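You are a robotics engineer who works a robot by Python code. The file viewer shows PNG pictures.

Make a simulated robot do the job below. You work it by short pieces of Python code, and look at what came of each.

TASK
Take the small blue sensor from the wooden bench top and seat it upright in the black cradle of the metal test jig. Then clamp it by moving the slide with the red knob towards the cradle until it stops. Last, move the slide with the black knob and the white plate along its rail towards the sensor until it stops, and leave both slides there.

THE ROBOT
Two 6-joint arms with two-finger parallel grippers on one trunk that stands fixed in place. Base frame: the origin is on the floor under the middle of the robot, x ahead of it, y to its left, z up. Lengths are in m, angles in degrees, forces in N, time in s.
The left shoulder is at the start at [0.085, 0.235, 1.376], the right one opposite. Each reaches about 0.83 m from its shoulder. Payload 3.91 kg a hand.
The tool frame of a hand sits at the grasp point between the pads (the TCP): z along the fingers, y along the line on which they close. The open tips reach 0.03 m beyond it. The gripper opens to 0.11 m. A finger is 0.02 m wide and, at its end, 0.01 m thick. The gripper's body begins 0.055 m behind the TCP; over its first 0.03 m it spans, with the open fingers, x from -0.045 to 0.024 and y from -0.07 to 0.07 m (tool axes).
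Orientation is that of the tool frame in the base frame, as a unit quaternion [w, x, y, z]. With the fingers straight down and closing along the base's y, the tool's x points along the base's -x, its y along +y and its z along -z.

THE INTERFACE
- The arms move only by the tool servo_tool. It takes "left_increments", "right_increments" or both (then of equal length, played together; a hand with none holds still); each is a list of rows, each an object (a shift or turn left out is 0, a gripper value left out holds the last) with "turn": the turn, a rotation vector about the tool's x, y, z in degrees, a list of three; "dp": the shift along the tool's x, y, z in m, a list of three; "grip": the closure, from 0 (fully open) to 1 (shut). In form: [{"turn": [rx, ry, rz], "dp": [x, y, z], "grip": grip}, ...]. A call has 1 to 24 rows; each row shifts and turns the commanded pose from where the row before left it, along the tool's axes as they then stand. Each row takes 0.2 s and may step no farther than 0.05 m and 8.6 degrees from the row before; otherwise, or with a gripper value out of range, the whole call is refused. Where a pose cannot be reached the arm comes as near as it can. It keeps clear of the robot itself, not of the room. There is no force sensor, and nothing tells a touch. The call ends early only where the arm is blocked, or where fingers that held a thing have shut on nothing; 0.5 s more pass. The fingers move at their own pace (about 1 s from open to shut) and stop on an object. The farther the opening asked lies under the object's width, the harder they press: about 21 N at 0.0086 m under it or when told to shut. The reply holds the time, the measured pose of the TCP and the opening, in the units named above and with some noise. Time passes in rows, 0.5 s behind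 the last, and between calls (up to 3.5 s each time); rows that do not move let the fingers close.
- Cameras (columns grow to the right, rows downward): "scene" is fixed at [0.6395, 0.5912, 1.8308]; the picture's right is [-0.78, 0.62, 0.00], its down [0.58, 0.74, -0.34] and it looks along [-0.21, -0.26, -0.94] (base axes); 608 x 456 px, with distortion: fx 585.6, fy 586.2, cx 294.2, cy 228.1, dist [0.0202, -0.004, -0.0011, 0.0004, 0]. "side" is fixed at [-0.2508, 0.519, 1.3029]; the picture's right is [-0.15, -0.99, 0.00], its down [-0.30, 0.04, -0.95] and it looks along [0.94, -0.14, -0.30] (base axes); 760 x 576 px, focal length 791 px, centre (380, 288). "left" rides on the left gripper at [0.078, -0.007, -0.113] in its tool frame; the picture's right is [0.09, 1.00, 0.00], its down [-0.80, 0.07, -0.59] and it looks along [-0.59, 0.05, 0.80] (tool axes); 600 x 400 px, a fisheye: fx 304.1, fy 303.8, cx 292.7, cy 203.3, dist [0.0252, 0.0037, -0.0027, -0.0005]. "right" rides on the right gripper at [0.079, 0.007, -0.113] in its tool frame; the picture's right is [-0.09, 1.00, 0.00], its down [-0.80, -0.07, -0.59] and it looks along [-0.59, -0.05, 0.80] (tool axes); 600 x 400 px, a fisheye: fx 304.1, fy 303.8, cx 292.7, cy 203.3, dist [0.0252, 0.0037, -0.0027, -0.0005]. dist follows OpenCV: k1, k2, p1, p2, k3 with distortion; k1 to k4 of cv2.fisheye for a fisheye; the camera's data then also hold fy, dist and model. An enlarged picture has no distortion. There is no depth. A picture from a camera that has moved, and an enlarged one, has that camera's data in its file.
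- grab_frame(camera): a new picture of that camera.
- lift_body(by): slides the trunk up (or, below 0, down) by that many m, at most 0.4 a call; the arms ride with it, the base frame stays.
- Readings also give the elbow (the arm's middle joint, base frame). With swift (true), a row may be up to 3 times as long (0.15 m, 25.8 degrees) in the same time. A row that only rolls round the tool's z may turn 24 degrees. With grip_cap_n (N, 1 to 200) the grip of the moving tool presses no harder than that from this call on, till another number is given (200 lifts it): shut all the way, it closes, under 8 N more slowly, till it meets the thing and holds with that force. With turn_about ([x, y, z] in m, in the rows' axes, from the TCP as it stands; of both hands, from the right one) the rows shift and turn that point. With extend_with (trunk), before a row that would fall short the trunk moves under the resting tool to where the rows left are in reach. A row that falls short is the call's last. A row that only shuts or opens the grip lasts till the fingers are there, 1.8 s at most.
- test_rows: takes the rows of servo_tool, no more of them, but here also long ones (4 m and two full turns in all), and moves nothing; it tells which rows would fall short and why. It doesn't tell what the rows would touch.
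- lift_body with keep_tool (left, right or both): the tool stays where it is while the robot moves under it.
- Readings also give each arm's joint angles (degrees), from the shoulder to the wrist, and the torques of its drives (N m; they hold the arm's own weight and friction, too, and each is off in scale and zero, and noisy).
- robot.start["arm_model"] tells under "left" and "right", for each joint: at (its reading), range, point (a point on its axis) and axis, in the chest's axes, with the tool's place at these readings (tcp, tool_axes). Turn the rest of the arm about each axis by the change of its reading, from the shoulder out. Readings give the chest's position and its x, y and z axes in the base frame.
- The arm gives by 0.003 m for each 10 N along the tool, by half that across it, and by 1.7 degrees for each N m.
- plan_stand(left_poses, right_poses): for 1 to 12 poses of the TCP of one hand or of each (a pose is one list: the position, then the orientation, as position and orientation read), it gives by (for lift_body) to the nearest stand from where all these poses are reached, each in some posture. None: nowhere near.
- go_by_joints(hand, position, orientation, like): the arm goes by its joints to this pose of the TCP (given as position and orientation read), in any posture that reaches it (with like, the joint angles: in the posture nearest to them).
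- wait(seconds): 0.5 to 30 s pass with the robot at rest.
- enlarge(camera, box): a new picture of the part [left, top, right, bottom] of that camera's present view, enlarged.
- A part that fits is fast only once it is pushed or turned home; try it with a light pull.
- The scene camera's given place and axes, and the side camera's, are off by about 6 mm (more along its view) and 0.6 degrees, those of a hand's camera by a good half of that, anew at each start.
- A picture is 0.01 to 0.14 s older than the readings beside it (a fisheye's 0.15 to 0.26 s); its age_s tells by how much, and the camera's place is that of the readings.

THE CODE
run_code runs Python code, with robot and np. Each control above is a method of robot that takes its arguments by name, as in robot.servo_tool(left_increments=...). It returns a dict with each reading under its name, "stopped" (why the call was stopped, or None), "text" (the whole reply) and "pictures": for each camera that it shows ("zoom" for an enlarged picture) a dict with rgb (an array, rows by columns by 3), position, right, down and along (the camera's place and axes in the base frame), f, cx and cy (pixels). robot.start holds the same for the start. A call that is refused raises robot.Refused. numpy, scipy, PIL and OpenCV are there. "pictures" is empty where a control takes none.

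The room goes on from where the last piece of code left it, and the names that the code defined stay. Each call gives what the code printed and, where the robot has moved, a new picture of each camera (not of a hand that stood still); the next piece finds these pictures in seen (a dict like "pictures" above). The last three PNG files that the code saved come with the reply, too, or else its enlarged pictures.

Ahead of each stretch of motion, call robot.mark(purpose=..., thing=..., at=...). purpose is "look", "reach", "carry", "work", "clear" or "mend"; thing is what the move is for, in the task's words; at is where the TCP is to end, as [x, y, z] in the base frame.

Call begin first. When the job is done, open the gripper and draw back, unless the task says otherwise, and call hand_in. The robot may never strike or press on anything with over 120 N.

Request:
begin()

```text
The code runs in /workdir/runs/start0.
time_s: 0.0
left_position: [0.3394, 0.3794, 1.2361]
left_orientation: [-0.001, -0.001, 1.0, -0.001]
left_finger_gap: 0.1101
left_joint angles: [17.6, 82.5, 0.0, 134.4, 97.2, -106.8, 50.9]
left_joint torques: [6.67, 10.03, 0.17, -1.21, 0.17, -0.17, -0.05]
left_elbow: [0.1452, 0.581, 1.3426]
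right_position: [0.598, 0.047, 1.1163]
right_orientation: [0.0, 0.0, 1.0, -0.001]
right_finger_gap: 0.11
right_joint angles: [58.0, -19.7, 0.0, 60.1, -5.2, -115.4, 26.2]
right_joint torques: [16.9, -1.7, -0.37, 5.82, -0.03, -0.04, 0.05]
right_elbow: [0.3512, -0.0805, 1.2021]
trunk travel left (down, up): [-0.87, 0.07]
chest position: [0.005, 0.0031, 1.3752]
chest axes: [[1.0, 0.0, -0.0038], [0.0, 1.0, -0.0026], [0.0038, 0.0026, 1.0]]
at 0 s; pictures: scene, right, left, side
```

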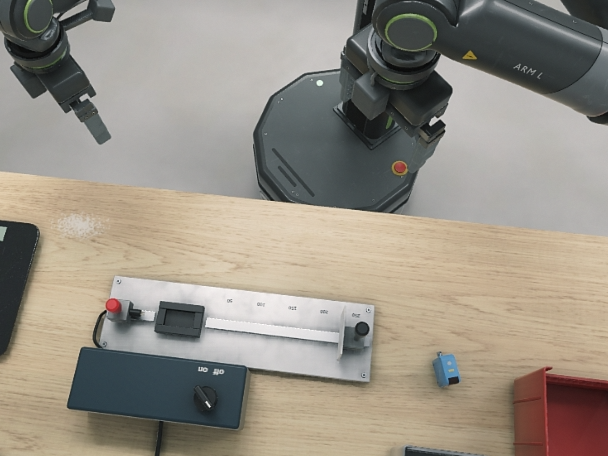

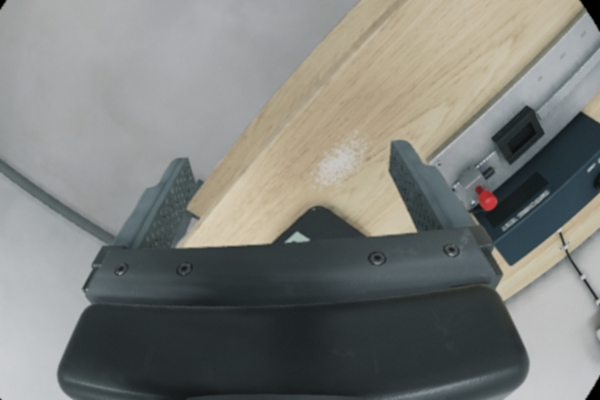

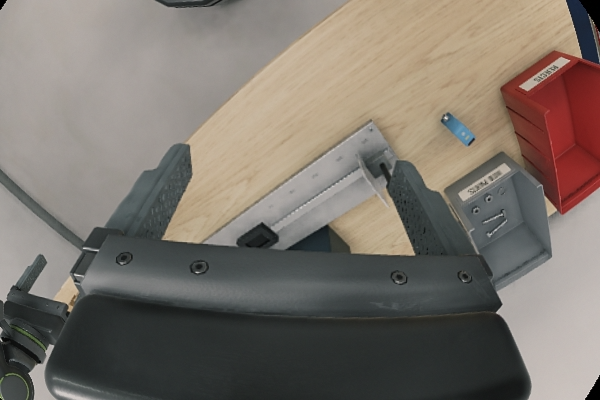

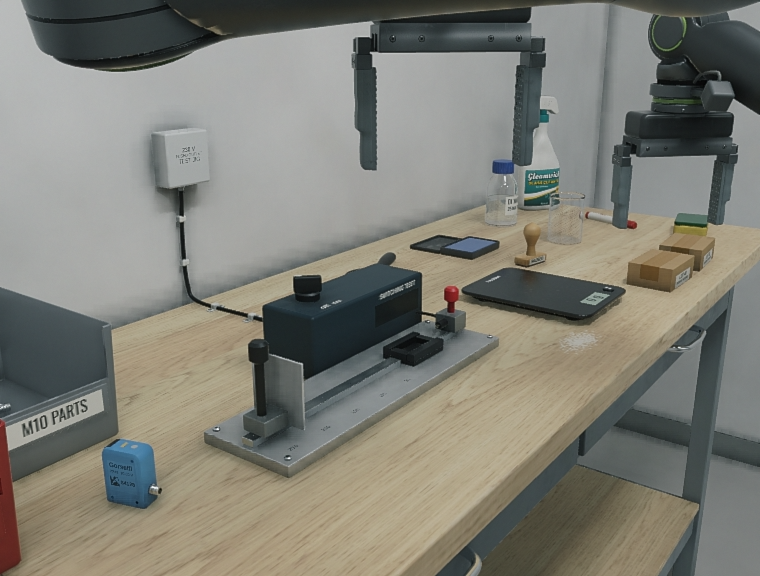

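```python
import json
print(robot.start.keys())
print(json.dumps(robot.start['arm_model'],default=str))
for k,p in robot.start['pictures'].items():
    print(k,{a:b for a,b in p.items() if a!='rgb'})
from PIL import Image
def Z(cam,box,name):
    r=robot.enlarge(camera=cam,box=box)
    p=r['pictures']['zoom']
    Image.fromarray(p['rgb']).save(name+'.png')
    return p
zs1=Z('side',[80,420,180,520],'a')
zs2=Z('scene',[410,335,485,410],'b')
zs3=Z('scene',[90,270,220,360],'c')
print({a:b for a,b in zs1.items() if a!='rgb'}, zs1['rgb'].shape)
```

```text
dict_keys(['stopped', 'text', 'time_s', 'left_position', 'left_orientation', 'left_finger_gap', 'left_joint angles', 'left_joint torques', 'left_elbow', 'right_position', 'right_orientation', 'right_finger_gap', 'right_joint angles', 'right_joint torques', 'right_elbow', 'trunk travel left (down, up)', 'chest position', 'chest axes', 'pictures', 'arm_model'])
{"left": {"at": [17.59, 82.46, 0.0, 134.36, 97.21, -106.81, 50.93], "range": [[-66.0, 170.0], [-23.0, 147.0], [0.0, 0.0], [2.0, 144.0], [-164.0, 164.0], [-115.0, 115.0], [-172.0, 172.0]], "point": [[0.0747, 0.1614, 0.0009], [0.08, 0.2312, 0.0019], [0.0918, 0.3349, -0.0098], [0.1386, 0.5753, -0.0312], [0.2093, 0.5193, -0.0018], [0.328, 0.3725, 0.0554], [0.3283, 0.3727, 0.0004]], "axis": [[0.001, -0.9683, -0.2499], [0.9521, -0.0755, 0.2963], [0.0, 0.0, 0.0], [0.2841, -0.1396, -0.9486], [-0.6017, 0.7443, -0.2898], [-0.7763, -0.6304, -0.0074], [-0.0062, -0.0042, 1.0]], "slides": [false, false, false, false, false, false, false], "tcp": [0.3291, 0.3733, -0.1346], "tool_axes": [[-1.0, -0.0001, -0.0062], [-0.0001, 1.0, 0.0042], [0.0062, 0.0042, -1.0]]}, "right": {"at": [58.04, -19.7, 0.0, 60.11, -5.19, -115.41, 26.19], "range": [[-66.0, 170.0], [-23.0, 147.0], [0.0, 0.0], [2.0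, 144.0], [-164.0, 164.0], [-115.0, 115.0], [-172.0, 172.0]], "point": [[0.0747, -0.1686, 0.0], [0.0894, -0.2366, 0.0078], [0.1635, -0.1909, -0.051], [0.3468, -0.0801, -0.1716], [0.4287, -0.0378, -0.1491], [0.588, 0.0404, -0.0631], [0.5883, 0.0407, -0.1181]], "axis": [[-0.0009, -0.9695, 0.2449], [-0.5262, -0.2078, -0.8246], [0.0, 0.0, 0.0], [0.475, -0.8761, -0.0824], [0.8077, 0.3969, 0.436], [0.4414, -0.8973, -0.001], [0.0064, 0.0042, -1.0]], "slides": [false, false, false, false, false, false, false], "tcp": [0.5892, 0.0412, -0.2531], "tool_axes": [[-1.0, -0.0001, -0.0064], [-0.0002, 1.0, 0.0042], [0.0064, 0.0042, -1.0]]}}
scene {'position': array([0.6395, 0.5912, 1.8308]), 'right': array([-0.7842,  0.6205,  0.    ]), 'down': array([ 0.5846,  0.7389, -0.3351]), 'along': array([-0.2079, -0.2628, -0.9422]), 'f': 585.6, 'cx': 294.2, 'cy': 228.1, 'fy': 586.2, 'dist': array([ 0.0202, -0.004 , -0.0011,  0.0004,  0.    ]), 'model': 'radial', 'age_s': 0.093}
right {'position': array([0.5193, 0.0535, 1.2304]), 'right': array([ 8.730e-02,  9.962e-01, -1.000e-04]), 'down': array([ 0.8016, -0.0702,  0.5937]), 'along': array([ 0.5914, -0.0519, -0.8047]), 'f': 304.1, 'cx': 292.7, 'cy': 203.3, 'fy': 303.8, 'dist': array([ 0.0252,  0.0037, -0.0027, -0.0005]), 'model': 'fisheye', 'age_s': 0.214}
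left {'position': array([0.2598, 0.3729, 1.3489]), 'right': array([-0.0878,  0.9961, -0.    ]), 'down': array([0.8025, 0.0707, 0.5924]), 'along': array([ 0.5902,  0.0521, -0.8056]), 'f': 304.1, 'cx': 292.7, 'cy': 203.3, 'fy': 303.8, 'dist': array([ 0.0252,  0.0037, -0.0027, -0.0005]), 'model': 'fisheye', 'age_s': 0.251}
side {'position': array([-0.2508,  0.519 ,  1.3029]), 'right': array([-0.1467, -0.9892,  0.    ]), 'down': array([-0.3006,  0.0446, -0.9527]), 'along': array([ 0.9424, -0.1398, -0.3039]), 'f': 791.3, 'cx': 380.0, 'cy': 288.0, 'age_s': 0.058}
{'position': array([-0.2508,  0.519 ,  1.3029]), 'right': array([-0.1467, -0.9892,  0.    ]), 'down': array([-0.3006,  0.0446, -0.9527]), 'along': array([ 0.9424, -0.1398, -0.3039]), 'f': 4557.7, 'cx': 1820.0, 'cy': -760.3, 'age_s': 0.058} (576, 760, 3)
at 0 s; pictures: a.png, b.png, c.png
```

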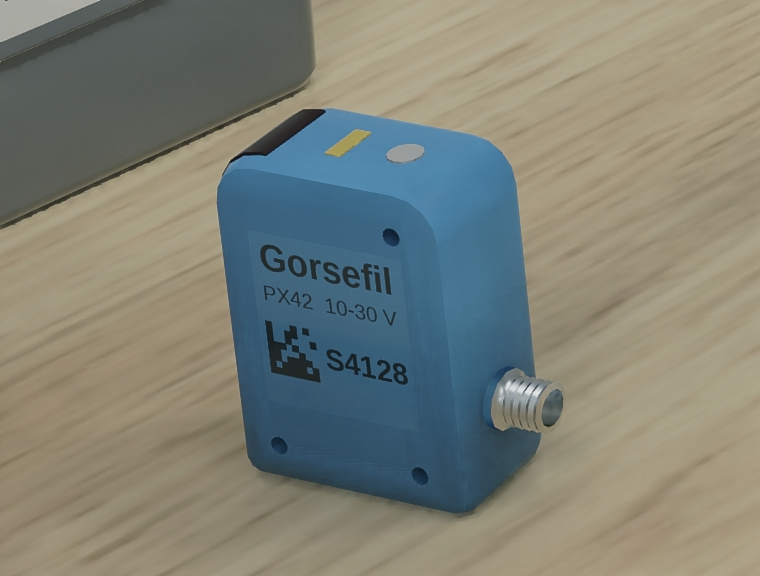

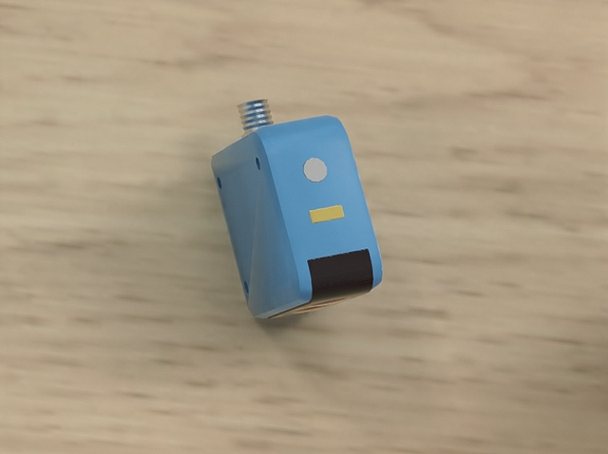

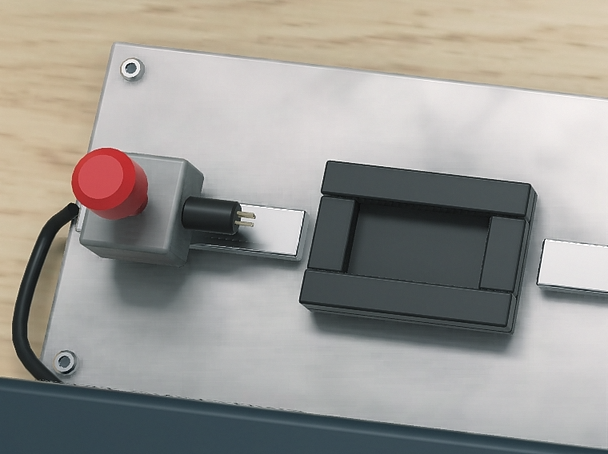

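```python
zs4=Z('side',[370,275,500,375],'a')
zs5=Z('side',[195,325,375,485],'b')
zs6=Z('scene',[300,290,400,390],'c')
```

```text
at 0 s; pictures: a.png, b.png, c.png
```

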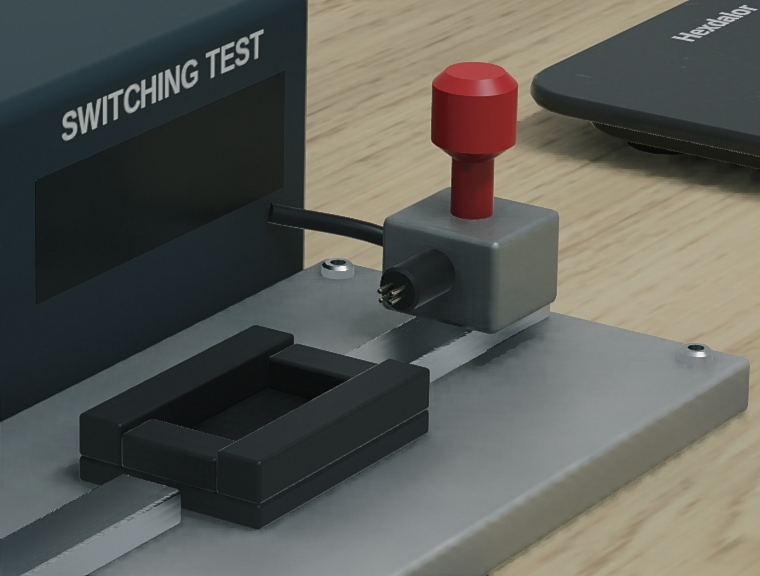

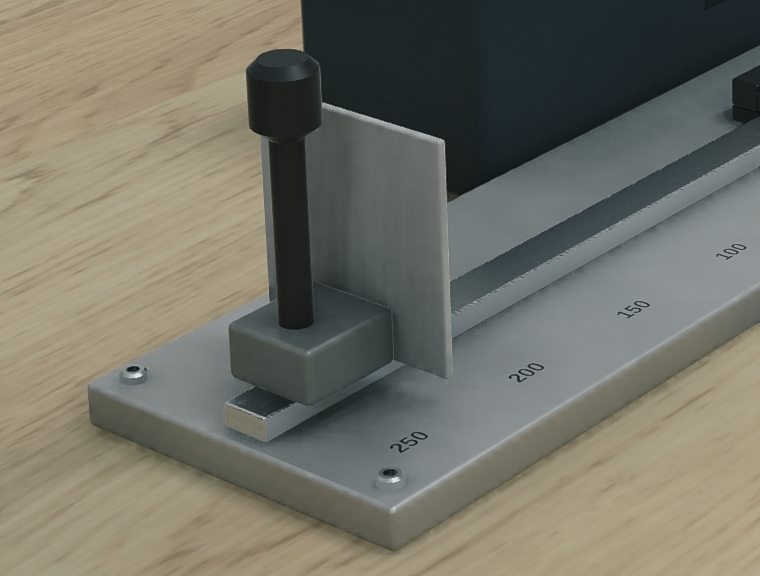

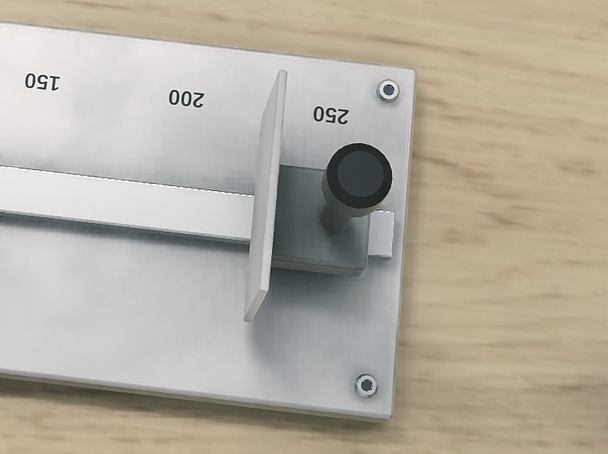

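```python
import cv2
from scipy.spatial.transform import Rotation as Rot
def ray(p,u,v):
    f=p['f']; fy=p.get('fy',f)
    K=np.array([[f,0,p['cx']],[0,fy,p['cy']],[0,0,1.]])
    pt=np.array([[[u,v]]],float)
    m=p.get('model')
    if m=='fisheye': x,y=cv2.fisheye.undistortPoints(pt,K,np.array(p['dist'],float))[0,0]
    elif m=='radial': x,y=cv2.undistortPoints(pt,K,np.array(p['dist'],float))[0,0]
    else: x,y=(u-p['cx'])/f,(v-p['cy'])/fy
    d=np.array(p['right'])*x+np.array(p['down'])*y+np.array(p['along'])
    return np.array(p['position'],float),d/np.linalg.norm(d)
def proj(p,X):
    X=np.atleast_2d(X)-np.array(p['position'])
    C=np.stack([X@np.array(p['right']),X@np.array(p['down']),X@np.array(p['along'])],1)
    f=p['f']; fy=p.get('fy',f)
    K=np.array([[f,0,p['cx']],[0,fy,p['cy']],[0,0,1.]])
    m=p.get('model')
    if m=='fisheye': return cv2.fisheye.projectPoints(C[None],np.zeros(3),np.zeros(3),K,np.array(p['dist'],float))[0][0]
    d=np.array(p['dist'],float) if m=='radial' else np.zeros(5)
    return cv2.projectPoints(C,np.zeros(3),np.zeros(3),K,d)[0][:,0]
def tri(*obs):
    A=np.zeros((3,3));b=np.zeros(3);R=[]
    for p,u,v in obs:
        o,d=ray(p,u,v);M=np.eye(3)-np.outer(d,d);A+=M;b+=M@o;R.append((o,M))
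    X=np.linalg.solve(A,b)
    return X,[round(float(np.linalg.norm(M@(X-o))),4) for o,M in R]
def onz(p,u,v,z):
    o,d=ray(p,u,v);return o+d*(z-o[2])/d[2]
np.set_printoptions(precision=4,suppress=True,linewidth=150)
pts={
'screw_near_blk':((zs5,390,472),(zs6,388,90)),
'screw_far_blk':((zs5,133,370),(zs6,366,385)),
'screw_near_red':((zs4,697,347),(zs3,131,68)),
'screw_far_red':((zs4,337,263),(zs3,64,361)),
'redtop':((zs4,475,71),(zs3,99,180)),
'blktop':((zs5,284,57),(zs6,360,175)),
'sens_btn':((zs1,405,153),(zs2,315,169)),
'sens_led':((zs1,347,143),(zs2,327,214)),
'cr_near_red':((zs4,429,368),(zs3,327,161)),
'cr_near_blk':((zs4,260,462),(zs3,531,184)),
'cr_far_blk':((zs4,80,415),(zs3,508,326)),
'cr_far_red':((zs4,254,325),(zs3,299,302)),
'plate_near_top':((zs5,443,140),(zs6,283,71)),
}
for k,o in pts.items(): print(k,*tri(*o))
zl1=Z('left',[420,95,500,160],'a')
zl2=Z('left',[200,110,420,260],'b')
zr1=Z('right',[430,90,600,220],'c')
```

```text
screw_near_blk [0.4309 0.5119 0.9171] [0.0043, 0.0043]
screw_far_blk [0.5019 0.5828 0.9163] [0.0044, 0.0044]
screw_near_red [0.7147 0.2285 0.9167] [0.003, 0.003]
screw_far_red [0.7863 0.2993 0.9159] [0.0026, 0.0026]
redtop [0.7371 0.2781 0.98  ] [0.0028, 0.0028]
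blktop [0.478  0.535  1.0191] [0.0042, 0.0042]
sens_btn [0.3993 0.6472 0.9563] [0.0047, 0.0047]
sens_led [0.4043 0.6567 0.9561] [0.0048, 0.0048]
cr_near_red [0.6797 0.3011 0.9293] [0.0031, 0.0031]
cr_near_blk [0.6308 0.3494 0.9295] [0.0035, 0.0035]
cr_far_blk [0.6641 0.383  0.9291] [0.0035, 0.0035]
cr_far_red [0.7134 0.3345 0.9288] [0.003, 0.003]
plate_near_top [0.4707 0.4931 0.9951] [0.0042, 0.0042]
at 0 s; pictures: a.png, b.png, c.png
```

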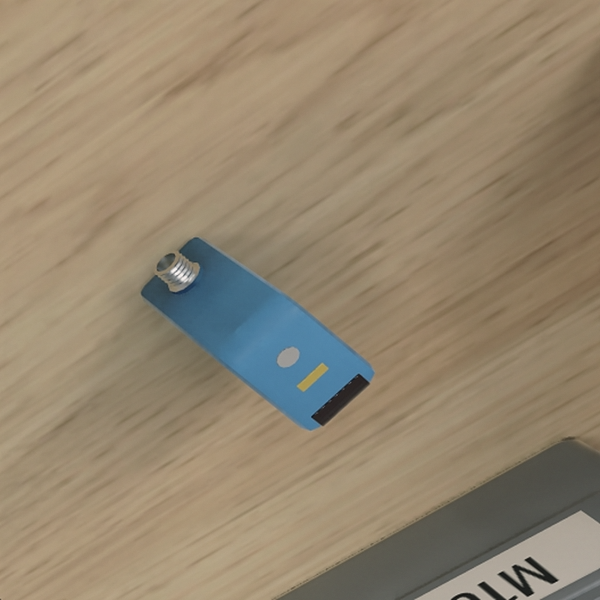

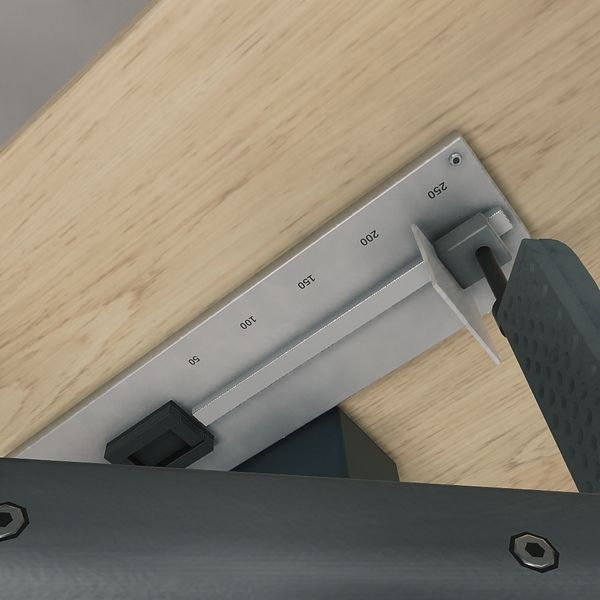

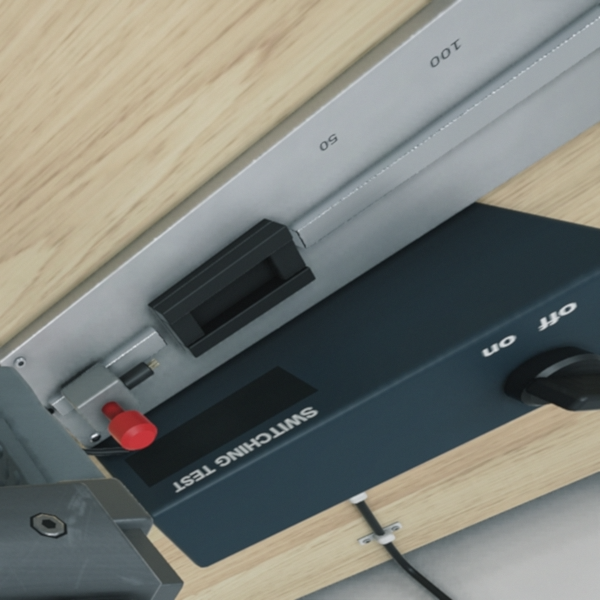

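```python
zs7=Z('scene',[140,285,220,355],'a')
zs8=Z('side',[250,250,440,400],'b')
zs9=Z('scene',[55,310,265,456],'c')
```

```text
at 0 s; pictures: a.png, b.png, c.png
```

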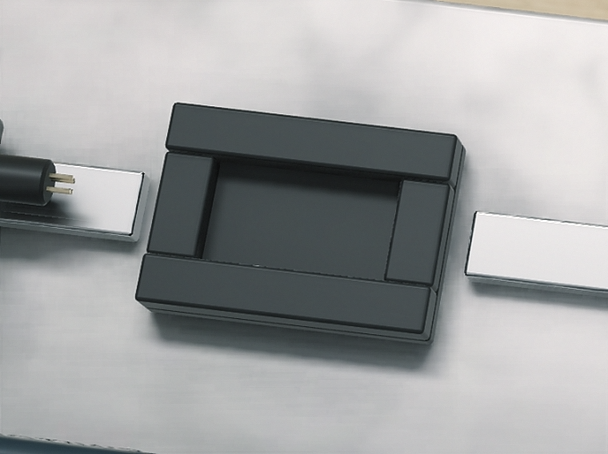

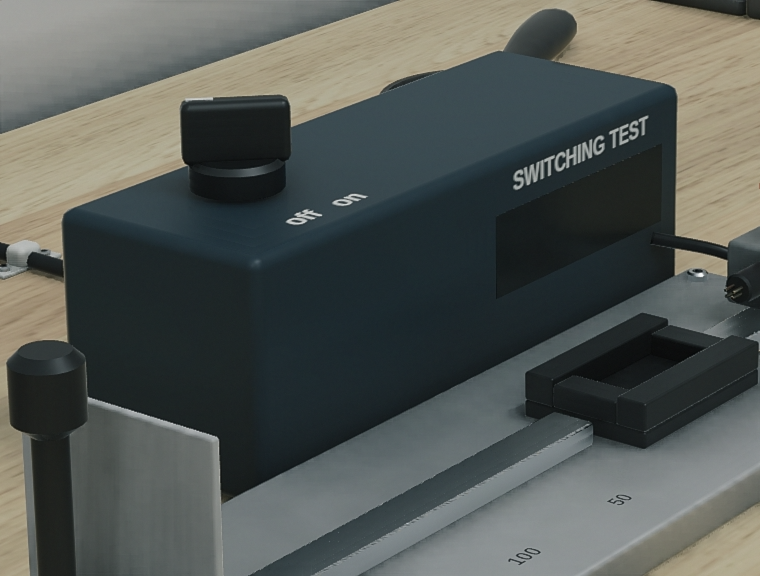

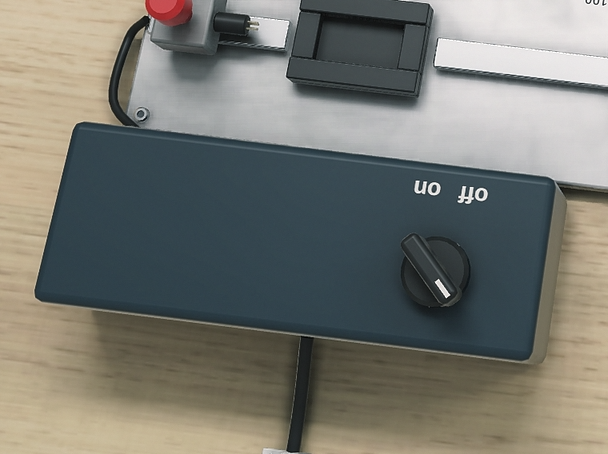

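```python
zs10=Z('side',[340,10,560,180],'a')
zs11=Z('side',[595,120,755,240],'b')
zs12=Z('scene',[45,70,145,160],'c')
```

```text
at 0 s; pictures: a.png, b.png, c.png
```

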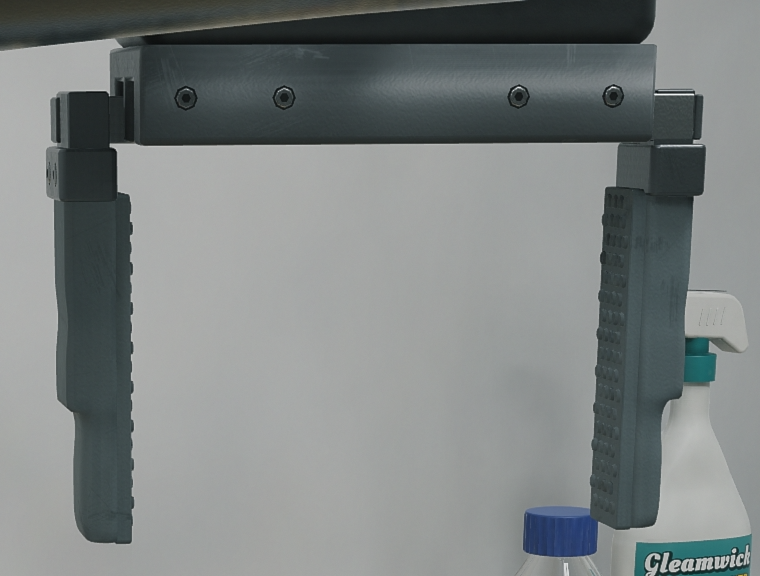

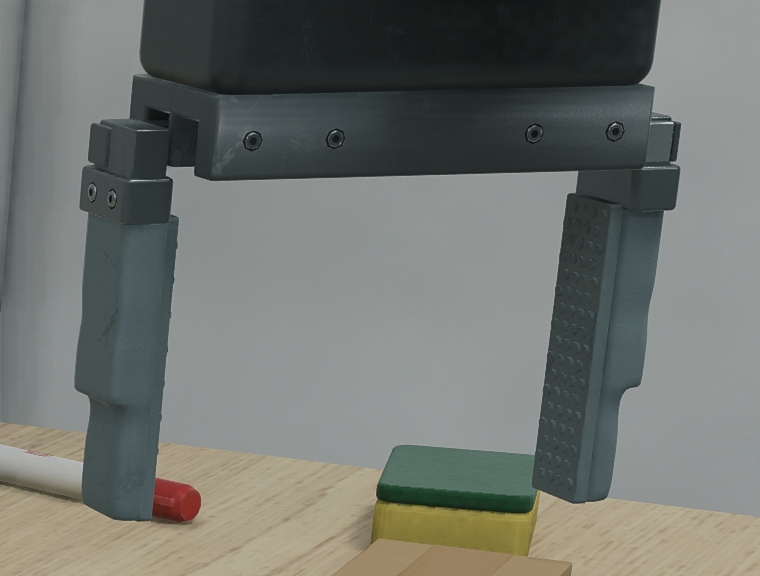

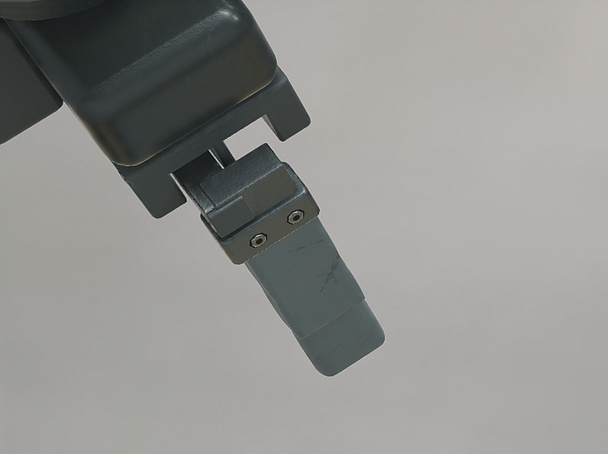

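```python
zl3=Z('left',[90,130,240,280],'a')
zl4=Z('left',[360,145,510,295],'b')
zs13=Z('scene',[370,85,470,180],'c')
```

```text
at 0 s; pictures: a.png, b.png, c.png
```

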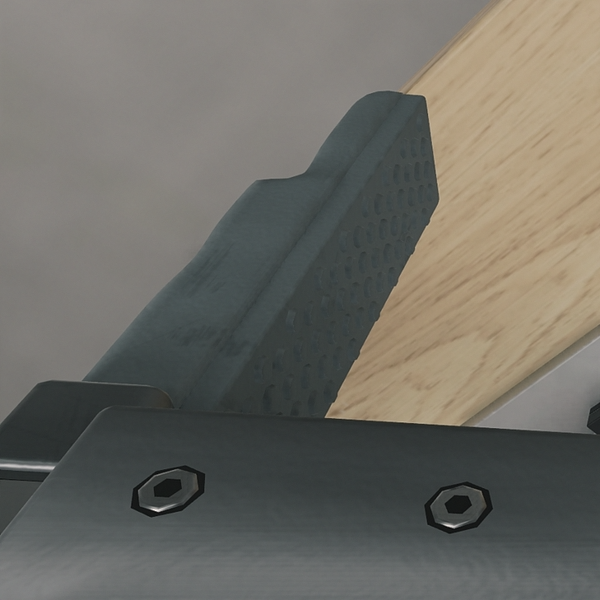

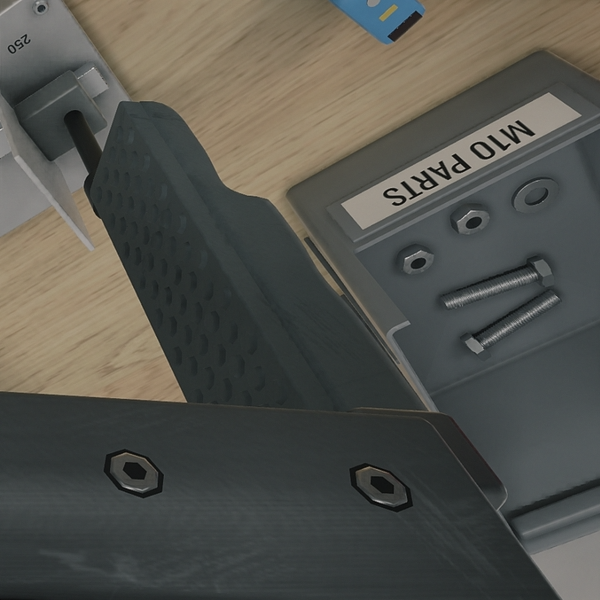

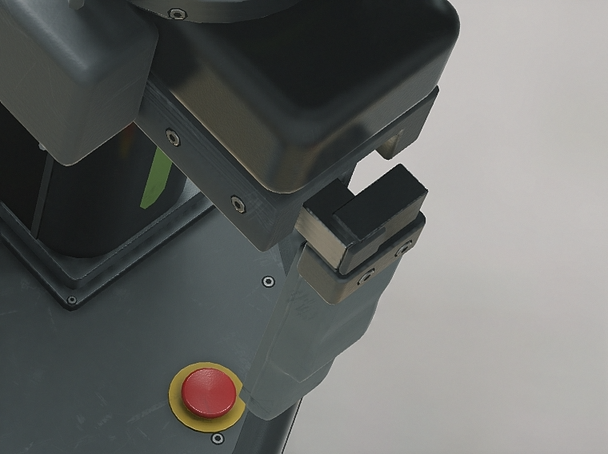

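```python
zr3=Z('right',[90,140,240,290],'a')
zr4=Z('right',[345,130,495,280],'b')
zs14=Z('scene',[205,270,385,390],'c')
```

```text
at 0 s; pictures: a.png, b.png, c.png
```

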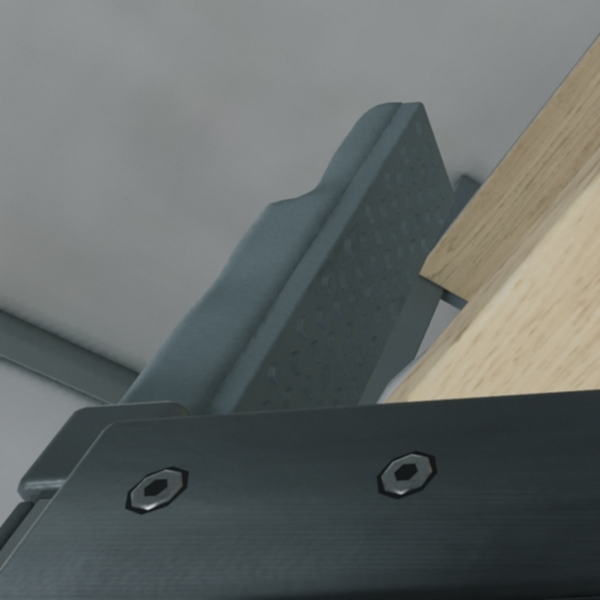

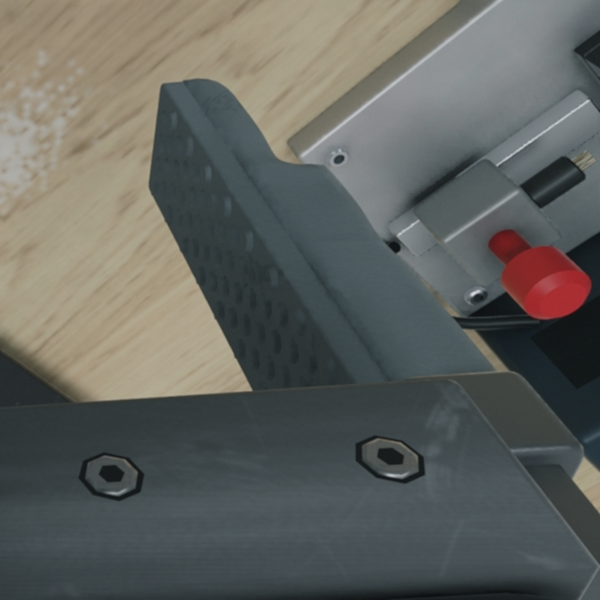

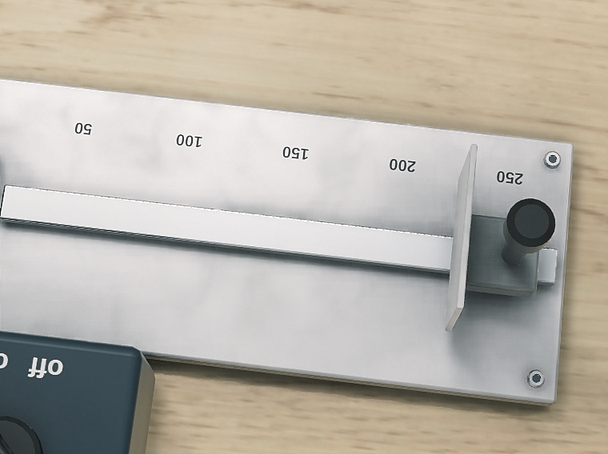

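```python
from scipy.optimize import least_squares
def q2R(q): return Rot.from_quat([q[1],q[2],q[3],q[0]]).as_matrix()
def R2q(R):
    q=Rot.from_matrix(R).as_quat(); return [float(q[3]),float(q[0]),float(q[1]),float(q[2])]
S=robot.start
L0=(np.array(S['left_position']),q2R(S['left_orientation']))
R0=(np.array(S['right_position']),q2R(S['right_orientation']))
def tag(ps,cam,T=None):
    for p in ps: p['cam']=cam; p['T']=T
tag([zs1,zs4,zs5,zs8,zs10,zs11],'side'); tag([zs2,zs3,zs6,zs7,zs9,zs12,zs13,zs14],'scene')
tag([zl1,zl2,zl3,zl4],'left',L0); tag([zr1,zr3,zr4],'right',R0)
CAMS=['scene','side','left','right']
def corr(p,C):
    c=C[p['cam']]; dt=c[:3]; dr=c[3:]
    if p['T'] is not None: dt=p['T'][1]@dt; dr=p['T'][1]@dr
    R=Rot.from_rotvec(dr).as_matrix()
    q=dict(p); q['position']=np.array(p['position'])+dt
    for k in('right','down','along'): q[k]=R@np.array(p[k])
    return q
W={k:list(v) for k,v in pts.items()}
W['screw_near_blk']+=[(zl2,456,160),(zl4,41,7)]
W['screw_near_red']+=[(zr4,339,158),(zr1,21,363)]
W['screw_far_red']+=[(zr4,477,297),(zr1,95,438)]
W['redtop']+=[(zr4,560,293),(zr1,139,436)]
W['sens_btn']+=[(zl1,288,357.5)]
W['sens_led']+=[(zl1,312.5,377.5)]
W['cr_near_red']+=[(zr1,161,314),(zs7,174,103)]
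W['cr_near_blk']+=[(zr1,286,226),(zs7,457,135)]
W['cr_far_blk']+=[(zr1,315,278),(zs7,425,334)]
W['cr_far_red']+=[(zr1,196,357),(zs7,135,300)]
W['n50']=[(zs14,83.5,129),(zs8,620,499.5),(zl2,194,360.5),(zr1,329,142)]
W['n100']=[(zs14,189,141),(zs8,525,556),(zs5,731,251),(zl2,247,322.5),(zr1,446,53)]
W['n150']=[(zs14,295,153.5),(zs5,634,309),(zl2,306,282),(zs6,42,81)]
W['n200']=[(zs14,402,165.5),(zs5,526,372.5),(zl2,369,237.5),(zs6,186,98.5)]
W['n250']=[(zs14,509.5,177.5),(zs5,409,441.5),(zl2,437,190.5),(zs6,331,115)]
W['t_on']=[(zs9,427,188),(zs8,349,200),(zr1,499,346)]
W['t_off']=[(zs9,472,195),(zs8,304,216),(zr1,557,316)]
# tool points: (name, hand pose, picture,u,v)
TP=[('b+2',L0,zs10,186,97.5),('b+1',L0,zs10,284,97),('b-1',L0,zs10,519,96.5),('b-2',L0,zs10,613,96),
('b+2',R0,zs11,253,140),('b+1',R0,zs11,336,138),('b-1',R0,zs11,535,133),('b-2',R0,zs11,616,131),
('b-2',L0,zl3,168,488),('b-1',L0,zl3,458,505),('b+1',L0,zl4,134,471),('b+2',L0,zl4,382,485),
('b-2',R0,zr3,156,488),('b-1',R0,zr3,406,472),('b+1',R0,zr4,111,474),('b+2',R0,zr4,391,457),
('b+2',L0,zs13,237,204),('b+1',L0,zs13,172,137),
('f+',L0,zs13,367,277),('f-',L0,zs13,405,248),('f+',R0,zs12,295,217),('f-',R0,zs12,258,241),('f+',R0,zs11,112,198),('f-',R0,zs11,92,192),
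('t+-',L0,zl3,425,96),('t--',L0,zl3,439,199),('t++',L0,zl4,121,101),
('t+-',R0,zr3,422,103),('t++',R0,zr4,162,84),('t-+',R0,zr4,149,184),
('t++',L0,zs10,132,543),('t+-',L0,zs10,614,529),('t--',L0,zs10,591,515),('t++',R0,zs11,151,520),('t+-',R0,zs11,573,502),('t--',R0,zs11,533,488)]
def toolpt(n,g):
    xs,y1,y2,zs,xf,yf,zf,xt,yt,zt=g
    s=lambda c:1 if c=='+' else -1
    if n[0]=='b': return np.array([xs,s(n[1])*(y1 if n[2]=='1' else y2),zs])
    if n[0]=='f': return np.array([s(n[1])*xf,yf,zf])
    return np.array([s(n[1])*xt,s(n[2])*yt,zt])
g0=np.array([0.024,0.028,0.05,-0.07,0.006,0.072,-0.05,0.01,0.055,0.03])
gs=np.array([.01,.01,.01,.01,.01,.01,.01,.001,.0005,.001])
def rres(p,u,v,X,C,px=1.5):
    o,d=ray(corr(p,C),u,v); w=X-o; r=np.linalg.norm(w)
    a=np.cross(d,p['down']);a/=np.linalg.norm(a);b=np.cross(d,a)
    sig=np.hypot(px*r/p['f'],0.0003)
    return [w@a/sig,w@b/sig]
def BA(verbose=True):
    names=list(W)
    x0=np.concatenate([np.zeros(24),g0]+[tri(*W[k])[0] for k in names])
    def unpack(x): return {c:x[6*i:6*i+6] for i,c in enumerate(CAMS)},x[24:34],{k:x[34+3*i:37+3*i] for i,k in enumerate(names)}
    def F(x):
        C,g,P=unpack(x); r=[]
        for c in CAMS:
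            k=1 if c in('scene','side') else .55
            r+=list(C[c][:3]/(0.005*k))+list(C[c][3:]/np.radians(0.45*k))
        r+=list((g-g0)/gs)
        for k in names:
            for p,u,v in W[k]: r+=rres(p,u,v,P[k],C,3 if k[:2] in('cr','pl','t_') else 1.5)
        for n,T,p,u,v in TP: r+=rres(p,u,v,T[0]+T[1]@toolpt(n,g),C,3 if n[0]=='t' else 1.5)
        for grp in (['n50','n100','n150','n200','n250'],[k for k in names if k.startswith('screw')]):
            z=np.array([P[k][2] for k in grp]); r+=list((z-z.mean())/0.0002)
        return np.array(r)
    s=least_squares(F,x0,x_scale=0.001,loss='soft_l1')
    C,g,P=unpack(s.x)
    if verbose:
        print('rms',np.sqrt(np.mean(s.fun**2)),'max',np.abs(s.fun).max())
        for c in CAMS: print(c,C[c][:3]*1000,np.degrees(C[c][3:]))
        print(g)
        for k in names: print(k,P[k],tri(*[(corr(p,C),u,v) for p,u,v in W[k]])[1])
    return C,g,P
C,g,P=BA()
```

```text
rms 6.85312820853369 max 61.16827955831232
scene [-16.9912  -0.0601  -0.1819] [-0.1678 -0.3702  0.5599]
side [-15.7309   1.2608  -0.1496] [0.1073 0.     0.1619]
left [-1.3284 -1.6703 -1.2853] [-0.0538  0.8292 -0.5742]
right [ 0.9271  2.2285 -2.3498] [-0.0192 -0.0884 -0.1408]
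[ 0.0216  0.0257  0.0467 -0.0642  0.0035  0.0715 -0.0492  0.0094  0.0561  0.0303]
screw_near_blk [0.4202 0.5114 0.9139] [0.0003, 0.0002, 0.0, 0.0004]
screw_far_blk [0.4905 0.583  0.9139] [0.0001, 0.0001]
screw_near_red [0.7076 0.2282 0.9138] [0.0003, 0.0003, 0.0002, 0.0002]
screw_far_red [0.7785 0.2998 0.9138] [0.0003, 0.0004, 0.0002, 0.0001]
redtop [0.729  0.2782 0.9774] [0.0011, 0.0009, 0.0009, 0.0008]
blktop [0.4666 0.5349 1.0176] [0.0002, 0.0002]
sens_btn [0.3869 0.6469 0.9544] [0.0002, 0.0005, 0.0006]
sens_led [0.3918 0.6564 0.9542] [0.0002, 0.0005, 0.0005]
cr_near_red [0.6719 0.3009 0.9266] [0.0002, 0.0002, 0.0004, 0.0002]
cr_near_blk [0.6223 0.3493 0.927 ] [0.0004, 0.0004, 0.0011, 0.0005]
cr_far_blk [0.6555 0.3834 0.9265] [0.0003, 0.0006, 0.0009, 0.0005]
cr_far_red [0.7054 0.3348 0.9263] [0.0002, 0.0002, 0.0001, 0.0001]
plate_near_top [0.46   0.4928 0.9932] [0.0002, 0.0002]
n50 [0.5846 0.3643 0.9115] [0.0003, 0.0006, 0.0011, 0.0009]
n100 [0.5488 0.3994 0.9115] [0.0, 0.0004, 0.0001, 0.0007, 0.001]
n150 [0.5128 0.4347 0.9116] [0.0003, 0.0002, 0.0003, 0.0002]
n200 [0.4769 0.4703 0.9116] [0.0002, 0.0002, 0.0003, 0.0]
n250 [0.441  0.5056 0.9116] [0.0, 0.0, 0.0001, 0.0002]
t_on [0.6757 0.4386 0.9829] [0.0008, 0.0006, 0.0012]
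t_off [0.6602 0.4546 0.9834] [0.0008, 0.0004, 0.001]
at 0 s; pictures: none, as the robot has not moved
```

```python
C0={c:np.zeros(6) for c in CAMS}
for n,T,p,u,v in TP:
    X=T[0]+T[1]@toolpt(n,g)
    print(n,p['cam'],'L' if T is L0 else 'R',(u,v),proj(corr(p,C),X)[0].round(1),proj(p,X)[0].round(1),np.round(rres(p,u,v,X,C),1))
```

```text
b+2 side L (186, 97.5) [185.5  98.2] [183.7 100.2] [ 0.3 -0.3]
b+1 side L (284, 97) [283.8  97.8] [284.5  99.9] [ 0.2 -0.3]
b-1 side L (519, 96.5) [518.9  96.7] [525.7  99.2] [ 0.1 -0.1]
b-2 side L (613, 96) [613.8  96.2] [622.9  99. ] [-0.3 -0.1]
b+2 side R (253, 140) [249.4 140.7] [262.3 153.6] [ 1.8 -0.3]
b+1 side R (336, 138) [333.1 138.7] [347.2 151.6] [ 1.4 -0.2]
b-1 side R (535, 133) [534.6 133.6] [551.4 146.7] [ 0.2 -0.3]
b-2 side R (616, 131) [616.5 131.6] [634.3 144.7] [-0.1 -0.3]
b-2 left L (168, 488) [169.6 486.2] [155.8 499. ] [-0.3  0.4]
b-1 left L (458, 505) [461.1 504.1] [446.4 515. ] [-0.7  0.2]
b+1 left L (134, 471) [134.8 473.2] [123.1 479.4] [-0.2 -0.5]
b+2 left L (382, 485) [379.  488.3] [369.7 493. ] [ 0.6 -0.9]
b-2 right R (156, 488) [157.1 487.5] [166.4 503.9] [-0.2  0.1]
b-1 right R (406, 472) [407.9 472.5] [425.4 488.2] [-0.4 -0.2]
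b+1 right R (111, 474) [112.9 475.3] [153.7 489.4] [-0.4 -0.3]
b+2 right R (391, 457) [390.3 458.6] [442.  471.9] [ 0.1 -0.4]
b+2 scene L (237, 204) [367.9 115.6] [392.2  75.1] [-61.   40.1]
b+1 scene L (172, 137) [302.2  48.7] [326.2   9.5] [-61.2  40. ]
f+ scene L (367, 277) [368. 276.] [393.  234.4] [-0.5  0.5]
f- scene L (405, 248) [344.2 293.7] [369.8 252. ] [ 28.1 -20.8]
f+ scene R (295, 217) [282.3 227.6] [303.3 202.2] [ 5.9 -5.6]
f- scene R (258, 241) [259.  242.3] [280.1 216.9] [-0.5 -0.6]
f+ side R (112, 198) [111.8 195.7] [122.2 209. ] [0.2 1.2]
f- side R (92, 192) [ 99.7 191.4] [109.7 204.6] [-3.6  0.1]
t+- left L (425, 96) [425.2  94. ] [419.3  92.6] [-0.   0.8]
t-- left L (439, 199) [437.3 196.1] [433.4 194.3] [0.7 1.2]
t++ left L (121, 101) [116.4 104. ] [114.6  97.5] [ 1.9 -1.2]
t+- right R (422, 103) [421.4  96.9] [430.5  99.5] [0.3 2.5]
t++ right R (162, 84) [158.6  81. ] [179.   81.5] [1.3 1.3]
t-+ right R (149, 184) [146.2 181.6] [165.3 183.7] [1.2 1. ]
t++ side L (132, 543) [135.5 538.7] [131.6 551.7] [-1.7  2.1]
t+- side L (614, 529) [616.2 525.5] [623.8 538.5] [-1.   1.7]
t-- side L (591, 515) [591.5 513.4] [598.1 525.8] [-0.2  0.8]
t++ side R (151, 520) [152.9 519.7] [163.1 537.7] [-0.9  0.2]
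t+- side R (573, 502) [575.5 503. ] [591.  521.1] [-1.1 -0.5]
t-- side R (533, 488) [535.6 486.5] [550.1 504. ] [-1.1  0.7]
at 0 s; pictures: none, as the robot has not moved
```

```python
TP=[t for t in TP if t[2] is not zs13]+[('f-',L0,zs13,367,277),('f+',L0,zs13,405,248),('c+2',L0,zs13,237,204),('c+1',L0,zs13,172,137)]
_tp=toolpt
def toolpt(n,g):
    if n[0]=='c': return _tp('b'+n[1:],g)*np.array([-1,1,1])
    return _tp(n,g)
C,g,P=BA()
c=lambda p:corr(p,C)
zc=np.mean([P[k][2] for k in P if k.startswith('cr_')]);print('zc',zc)
pk=[onz(c(zs7),u,v,zc) for u,v in[(215,157),(402,180),(385,279),(198,259)]]
print(np.array(pk),[np.linalg.norm(pk[i]-pk[(i+1)%4]) for i in range(4)],np.mean(pk,0))
for k,o in {'box1':[(zs8,257,262),(zs9,553,178)],'box2':[(zs8,673,86),(zs9,78,123)],'sw':[(zs8,198,99),(zs9,443,289)],'plate_bot':[(zs5,392,550),(zs6,414,70)],'conn':[(zs1,553,407),(zs2,254,100),(zl1,166,263)]}.items():
    print(k,*tri(*[(c(p),u,v) for p,u,v in o]))
```

```text
rms 0.3799192926973889 max 2.7115814296244167
scene [-2.9252 -2.7113 -7.9184] [-0.2927  0.2842 -0.0204]
side [-7.9817  2.2786  0.7597] [ 0.1891  0.0716 -0.146 ]
left [-0.3296 -0.6728  0.1279] [0.0418 0.2379 0.0218]
right [ 1.4772  2.3624 -1.2981] [-0.0107 -0.277   0.0742]
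[ 0.0233  0.0252  0.0459 -0.0644  0.0056  0.0715 -0.049   0.0094  0.0558  0.0299]
screw_near_blk [0.4245 0.5093 0.9156] [0.0003, 0.0003, 0.0, 0.0004]
screw_far_blk [0.4952 0.5801 0.9156] [0.0001, 0.0001]
screw_near_red [0.7071 0.2264 0.9156] [0.0003, 0.0001, 0.0001, 0.0003]
screw_far_red [0.7778 0.2972 0.9155] [0.0005, 0.0005, 0.0001, 0.0002]
redtop [0.729  0.2759 0.9787] [0.0011, 0.0011, 0.0011, 0.0009]
blktop [0.4722 0.5325 1.0183] [0.0003, 0.0003]
sens_btn [0.393  0.6445 0.9556] [0.0001, 0.0001, 0.0]
sens_led [0.398  0.654  0.9553] [0.0001, 0.0001, 0.0]
cr_near_red [0.6723 0.2988 0.9282] [0.0002, 0.0002, 0.0004, 0.0002]
cr_near_blk [0.6237 0.347  0.9286] [0.0003, 0.0003, 0.0006, 0.0003]
cr_far_blk [0.6569 0.3807 0.9282] [0.0002, 0.0003, 0.0004, 0.0004]
cr_far_red [0.7057 0.3323 0.928 ] [0.0002, 0.0002, 0.0001, 0.0002]
plate_near_top [0.4649 0.4906 0.9942] [0.0004, 0.0004]
n50 [0.5866 0.3621 0.9133] [0.0002, 0.0004, 0.0004, 0.0001]
n100 [0.5513 0.3972 0.9133] [0.0003, 0.0003, 0.0002, 0.0005, 0.0003]
n150 [0.516  0.4325 0.9133] [0.0003, 0.0002, 0.0003, 0.0003]
n200 [0.4806 0.4681 0.9133] [0.0001, 0.0001, 0.0001, 0.0001]
n250 [0.4452 0.5035 0.9133] [0.0, 0.0, 0.0001, 0.0002]
t_on [0.6778 0.4354 0.9841] [0.0003, 0.0004, 0.0004]
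t_off [0.6626 0.4514 0.9846] [0.0002, 0.0002, 0.0002]
zc 0.9282653823078646
[[0.6719 0.3157 0.9283]
 [0.6402 0.3478 0.9283]
 [0.6569 0.3647 0.9283]
 [0.6888 0.3334 0.9283]] [np.float64(0.045180980038807224), np.float64(0.023719848124921474), np.float64(0.044642622446332166), np.float64(0.024478786074610178)] [0.6645 0.3404 0.9283]
box1 [0.6272 0.4689 0.9826] [0.0001, 0.0001]
box2 [0.7938 0.3037 0.9824] [0.0005, 0.0005]
sw [0.6966 0.4823 1.0151] [0.0003, 0.0003]
plate_bot [0.4094 0.5092 0.9016] [0.0008, 0.0008]
conn [0.3823 0.6248 0.9156] [0.0002, 0.0003, 0.0003]
at 0 s; pictures: none, as the robot has not moved
```

```python
def sens_mask(p):
    hsv=cv2.cvtColor(p['rgb'],cv2.COLOR_RGB2HSV)
    m=((hsv[...,0]>92)&(hsv[...,0]<112)&(hsv[...,1]>85)&(hsv[...,2]>50)).astype(np.uint8)
    n,l,st,_=cv2.connectedComponentsWithStats(m); m=(l==1+np.argmax(st[1:,4])).astype(np.uint8)
    return m
def sens_pts(Lh,Wh,H,r=0.005,e=0.001):
    out=[]
    for sx in(-1,1):
        for sz in(-1,1):
            for a in np.linspace(0,np.pi/2,6):
                for sy in(-1,1):
                    for rr,w in((r,Wh-e),(r-e,Wh)):
                        out.append([sx*(Lh-r+rr*np.cos(a)),sy*w,H/2+sz*(H/2-r+rr*np.sin(a))])
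    return np.array(out)
ang=np.radians(np.arange(0,360,5)); DIRS=np.stack([np.cos(ang),np.sin(ang)],1)
def support(p):
    v,u=np.nonzero(sens_mask(p)); h=cv2.convexHull(np.stack([u,v],1))[:,0]
    return (h@DIRS.T).max(0)+0.5
ps=[zs1,zs2,zl1]; sup=[support(p) for p in ps]
def Rz(a): return Rot.from_euler('z',a,degrees=True).as_matrix()
def model(x): return sens_pts(*x[4:8])@Rz(x[3]*1000).T+x[:3]
def F(x): return np.concatenate([((proj(c(p),model(x))@DIRS.T).max(0)-s) for p,s in zip(ps,sup)])
s=least_squares(F,[0.397,0.652,0.901,0.062,0.021,0.01,0.054,0.005],x_scale=0.001,loss='soft_l1'); xs=s.x; print(xs,np.sqrt(np.mean(s.fun**2)))
for p,n in zip(ps,'abc'):
    im=p['rgb'].copy(); h=cv2.convexHull(proj(c(p),model(xs)).round().astype(np.int32)); cv2.polylines(im,[h],True,(255,0,0),1); Image.fromarray(im).save(n+'.png')
print('pins',tri((c(zs4),385,295),(c(zs7),73,186),(c(zr4),590,157)))
print('plugface',tri((c(zs4),396,291),(c(zs7),51,183),(c(zr4),576,167)))
print('floor corner',onz(c(zs4),268,360,zc))
o,d=ray(c(zs4),268,387);X=onz(c(zs4),268,360,zc);t=(X[:2]-o[:2])@d[:2]/(d[:2]@d[:2]);print(o+t*d)
```

```text
[0.3962 0.6515 0.8989 0.0626 0.02   0.0099 0.0555 0.0044] 6.705008800673522
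pins (array([0.7023, 0.3025, 0.9349]), [0.0001, 0.0006, 0.0006])
plugface (array([0.706 , 0.2989, 0.9347]), [0.0004, 0.0005, 0.0007])
floor corner [0.6828 0.3336 0.9283]
[0.6828 0.3335 0.9217]
at 0 s; pictures: a.png, b.png, c.png
```

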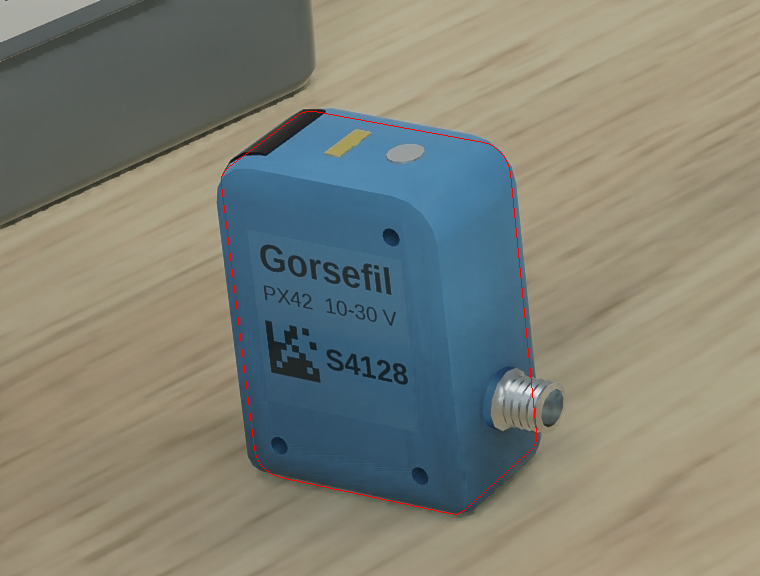

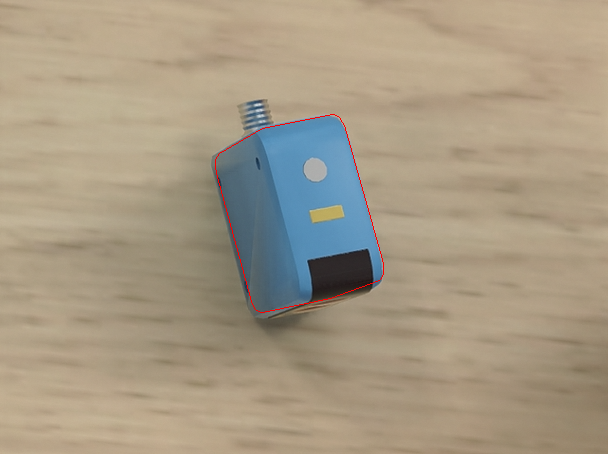

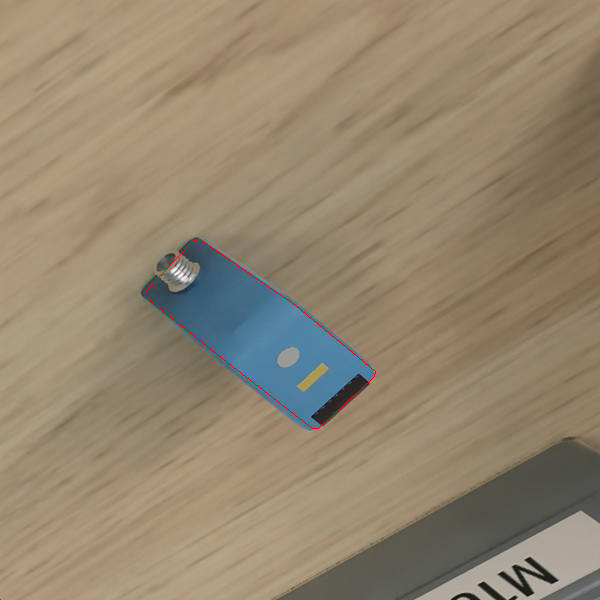

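```python
def sens_mask(p):
    a=p['rgb'].astype(int)
    m=((a[...,2]-a[...,0])>14).astype(np.uint8)
    m=cv2.morphologyEx(m,cv2.MORPH_OPEN,np.ones((3,3),np.uint8))
    n,l,st,_=cv2.connectedComponentsWithStats(m); m=(l==1+np.argmax(st[1:,4])).astype(np.uint8)
    return m
sup=[support(p) for p in ps]
s=least_squares(F,[0.397,0.652,0.901,0.062,0.021,0.01,0.054,0.005],x_scale=0.001,loss='cauchy'); xs=s.x; print(xs,np.sqrt(np.mean(s.fun**2)),np.median(np.abs(s.fun)))
for p,n in zip(ps,'abc'):
    im=p['rgb'].copy(); h=cv2.convexHull(proj(c(p),model(xs)).round().astype(np.int32)); cv2.polylines(im,[h],True,(255,0,0),1); Image.fromarray(im).save(n+'.png')
RD=np.diag([-1.,1,-1])
def Rt(psi): return Rz(psi)@RD
def rows_from(T,poses,grips=None):
    p,R=T; rows=[]
    for i,(p2,R2) in enumerate(poses):
        r={'dp':(R.T@(np.array(p2)-p)).tolist(),'turn':np.degrees(Rot.from_matrix(R.T@R2).as_rotvec()).tolist()}
        if grips is not None and grips[i] is not None: r['grip']=float(grips[i])
        rows.append(r); p,R=np.array(p2),R2
    return rows
for a,b in((62.5,135),(-117.5,-45)):
    poses=[([.396,.651,1.08],Rt(a)),([.396,.651,.957],Rt(a)),([.396,.651,1.13],Rt(a)),([.6646,.34,1.11],Rt(b)),([.6646,.34,.975],Rt(b)),([.6646,.34,1.04],Rt(b)),([.729,.276,1.04],Rt(b)),([.729,.276,.99],Rt(b)),([.71,.295,.99],Rt(b)),([.71,.295,1.08],Rt(b)),([.472,.532,1.08],Rt(b)),([.472,.532,1.03],Rt(b)),([.62,.385,1.03],Rt(b))]
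    print(a,robot.test_rows(left_increments=rows_from(L0,poses))['text'])
```

```text
[0.3963 0.6514 0.8993 0.0624 0.0202 0.0102 0.0537 0.0031] 5.573968386598511 0.9389359787295177
62.5 left hand would fall short: row 4, 7, 8, 9 (row 4: joint 5 at its end (1 is at the shoulder); short by 0.195 m and 34.0 degrees; another posture of the arm reaches the last pose; with extend_with the robot looks for a place from which the rows are in reach)
-117.5 left hand would fall short: row 4, 7, 8, 9 (row 4: joint 5 at its end (1 is at the shoulder); short by 0.195 m and 34.0 degrees; another posture of the arm reaches the last pose; with extend_with the robot looks for a place from which the rows are in reach)
at 0 s; pictures: scene, side, a.png, b.png, c.png
```

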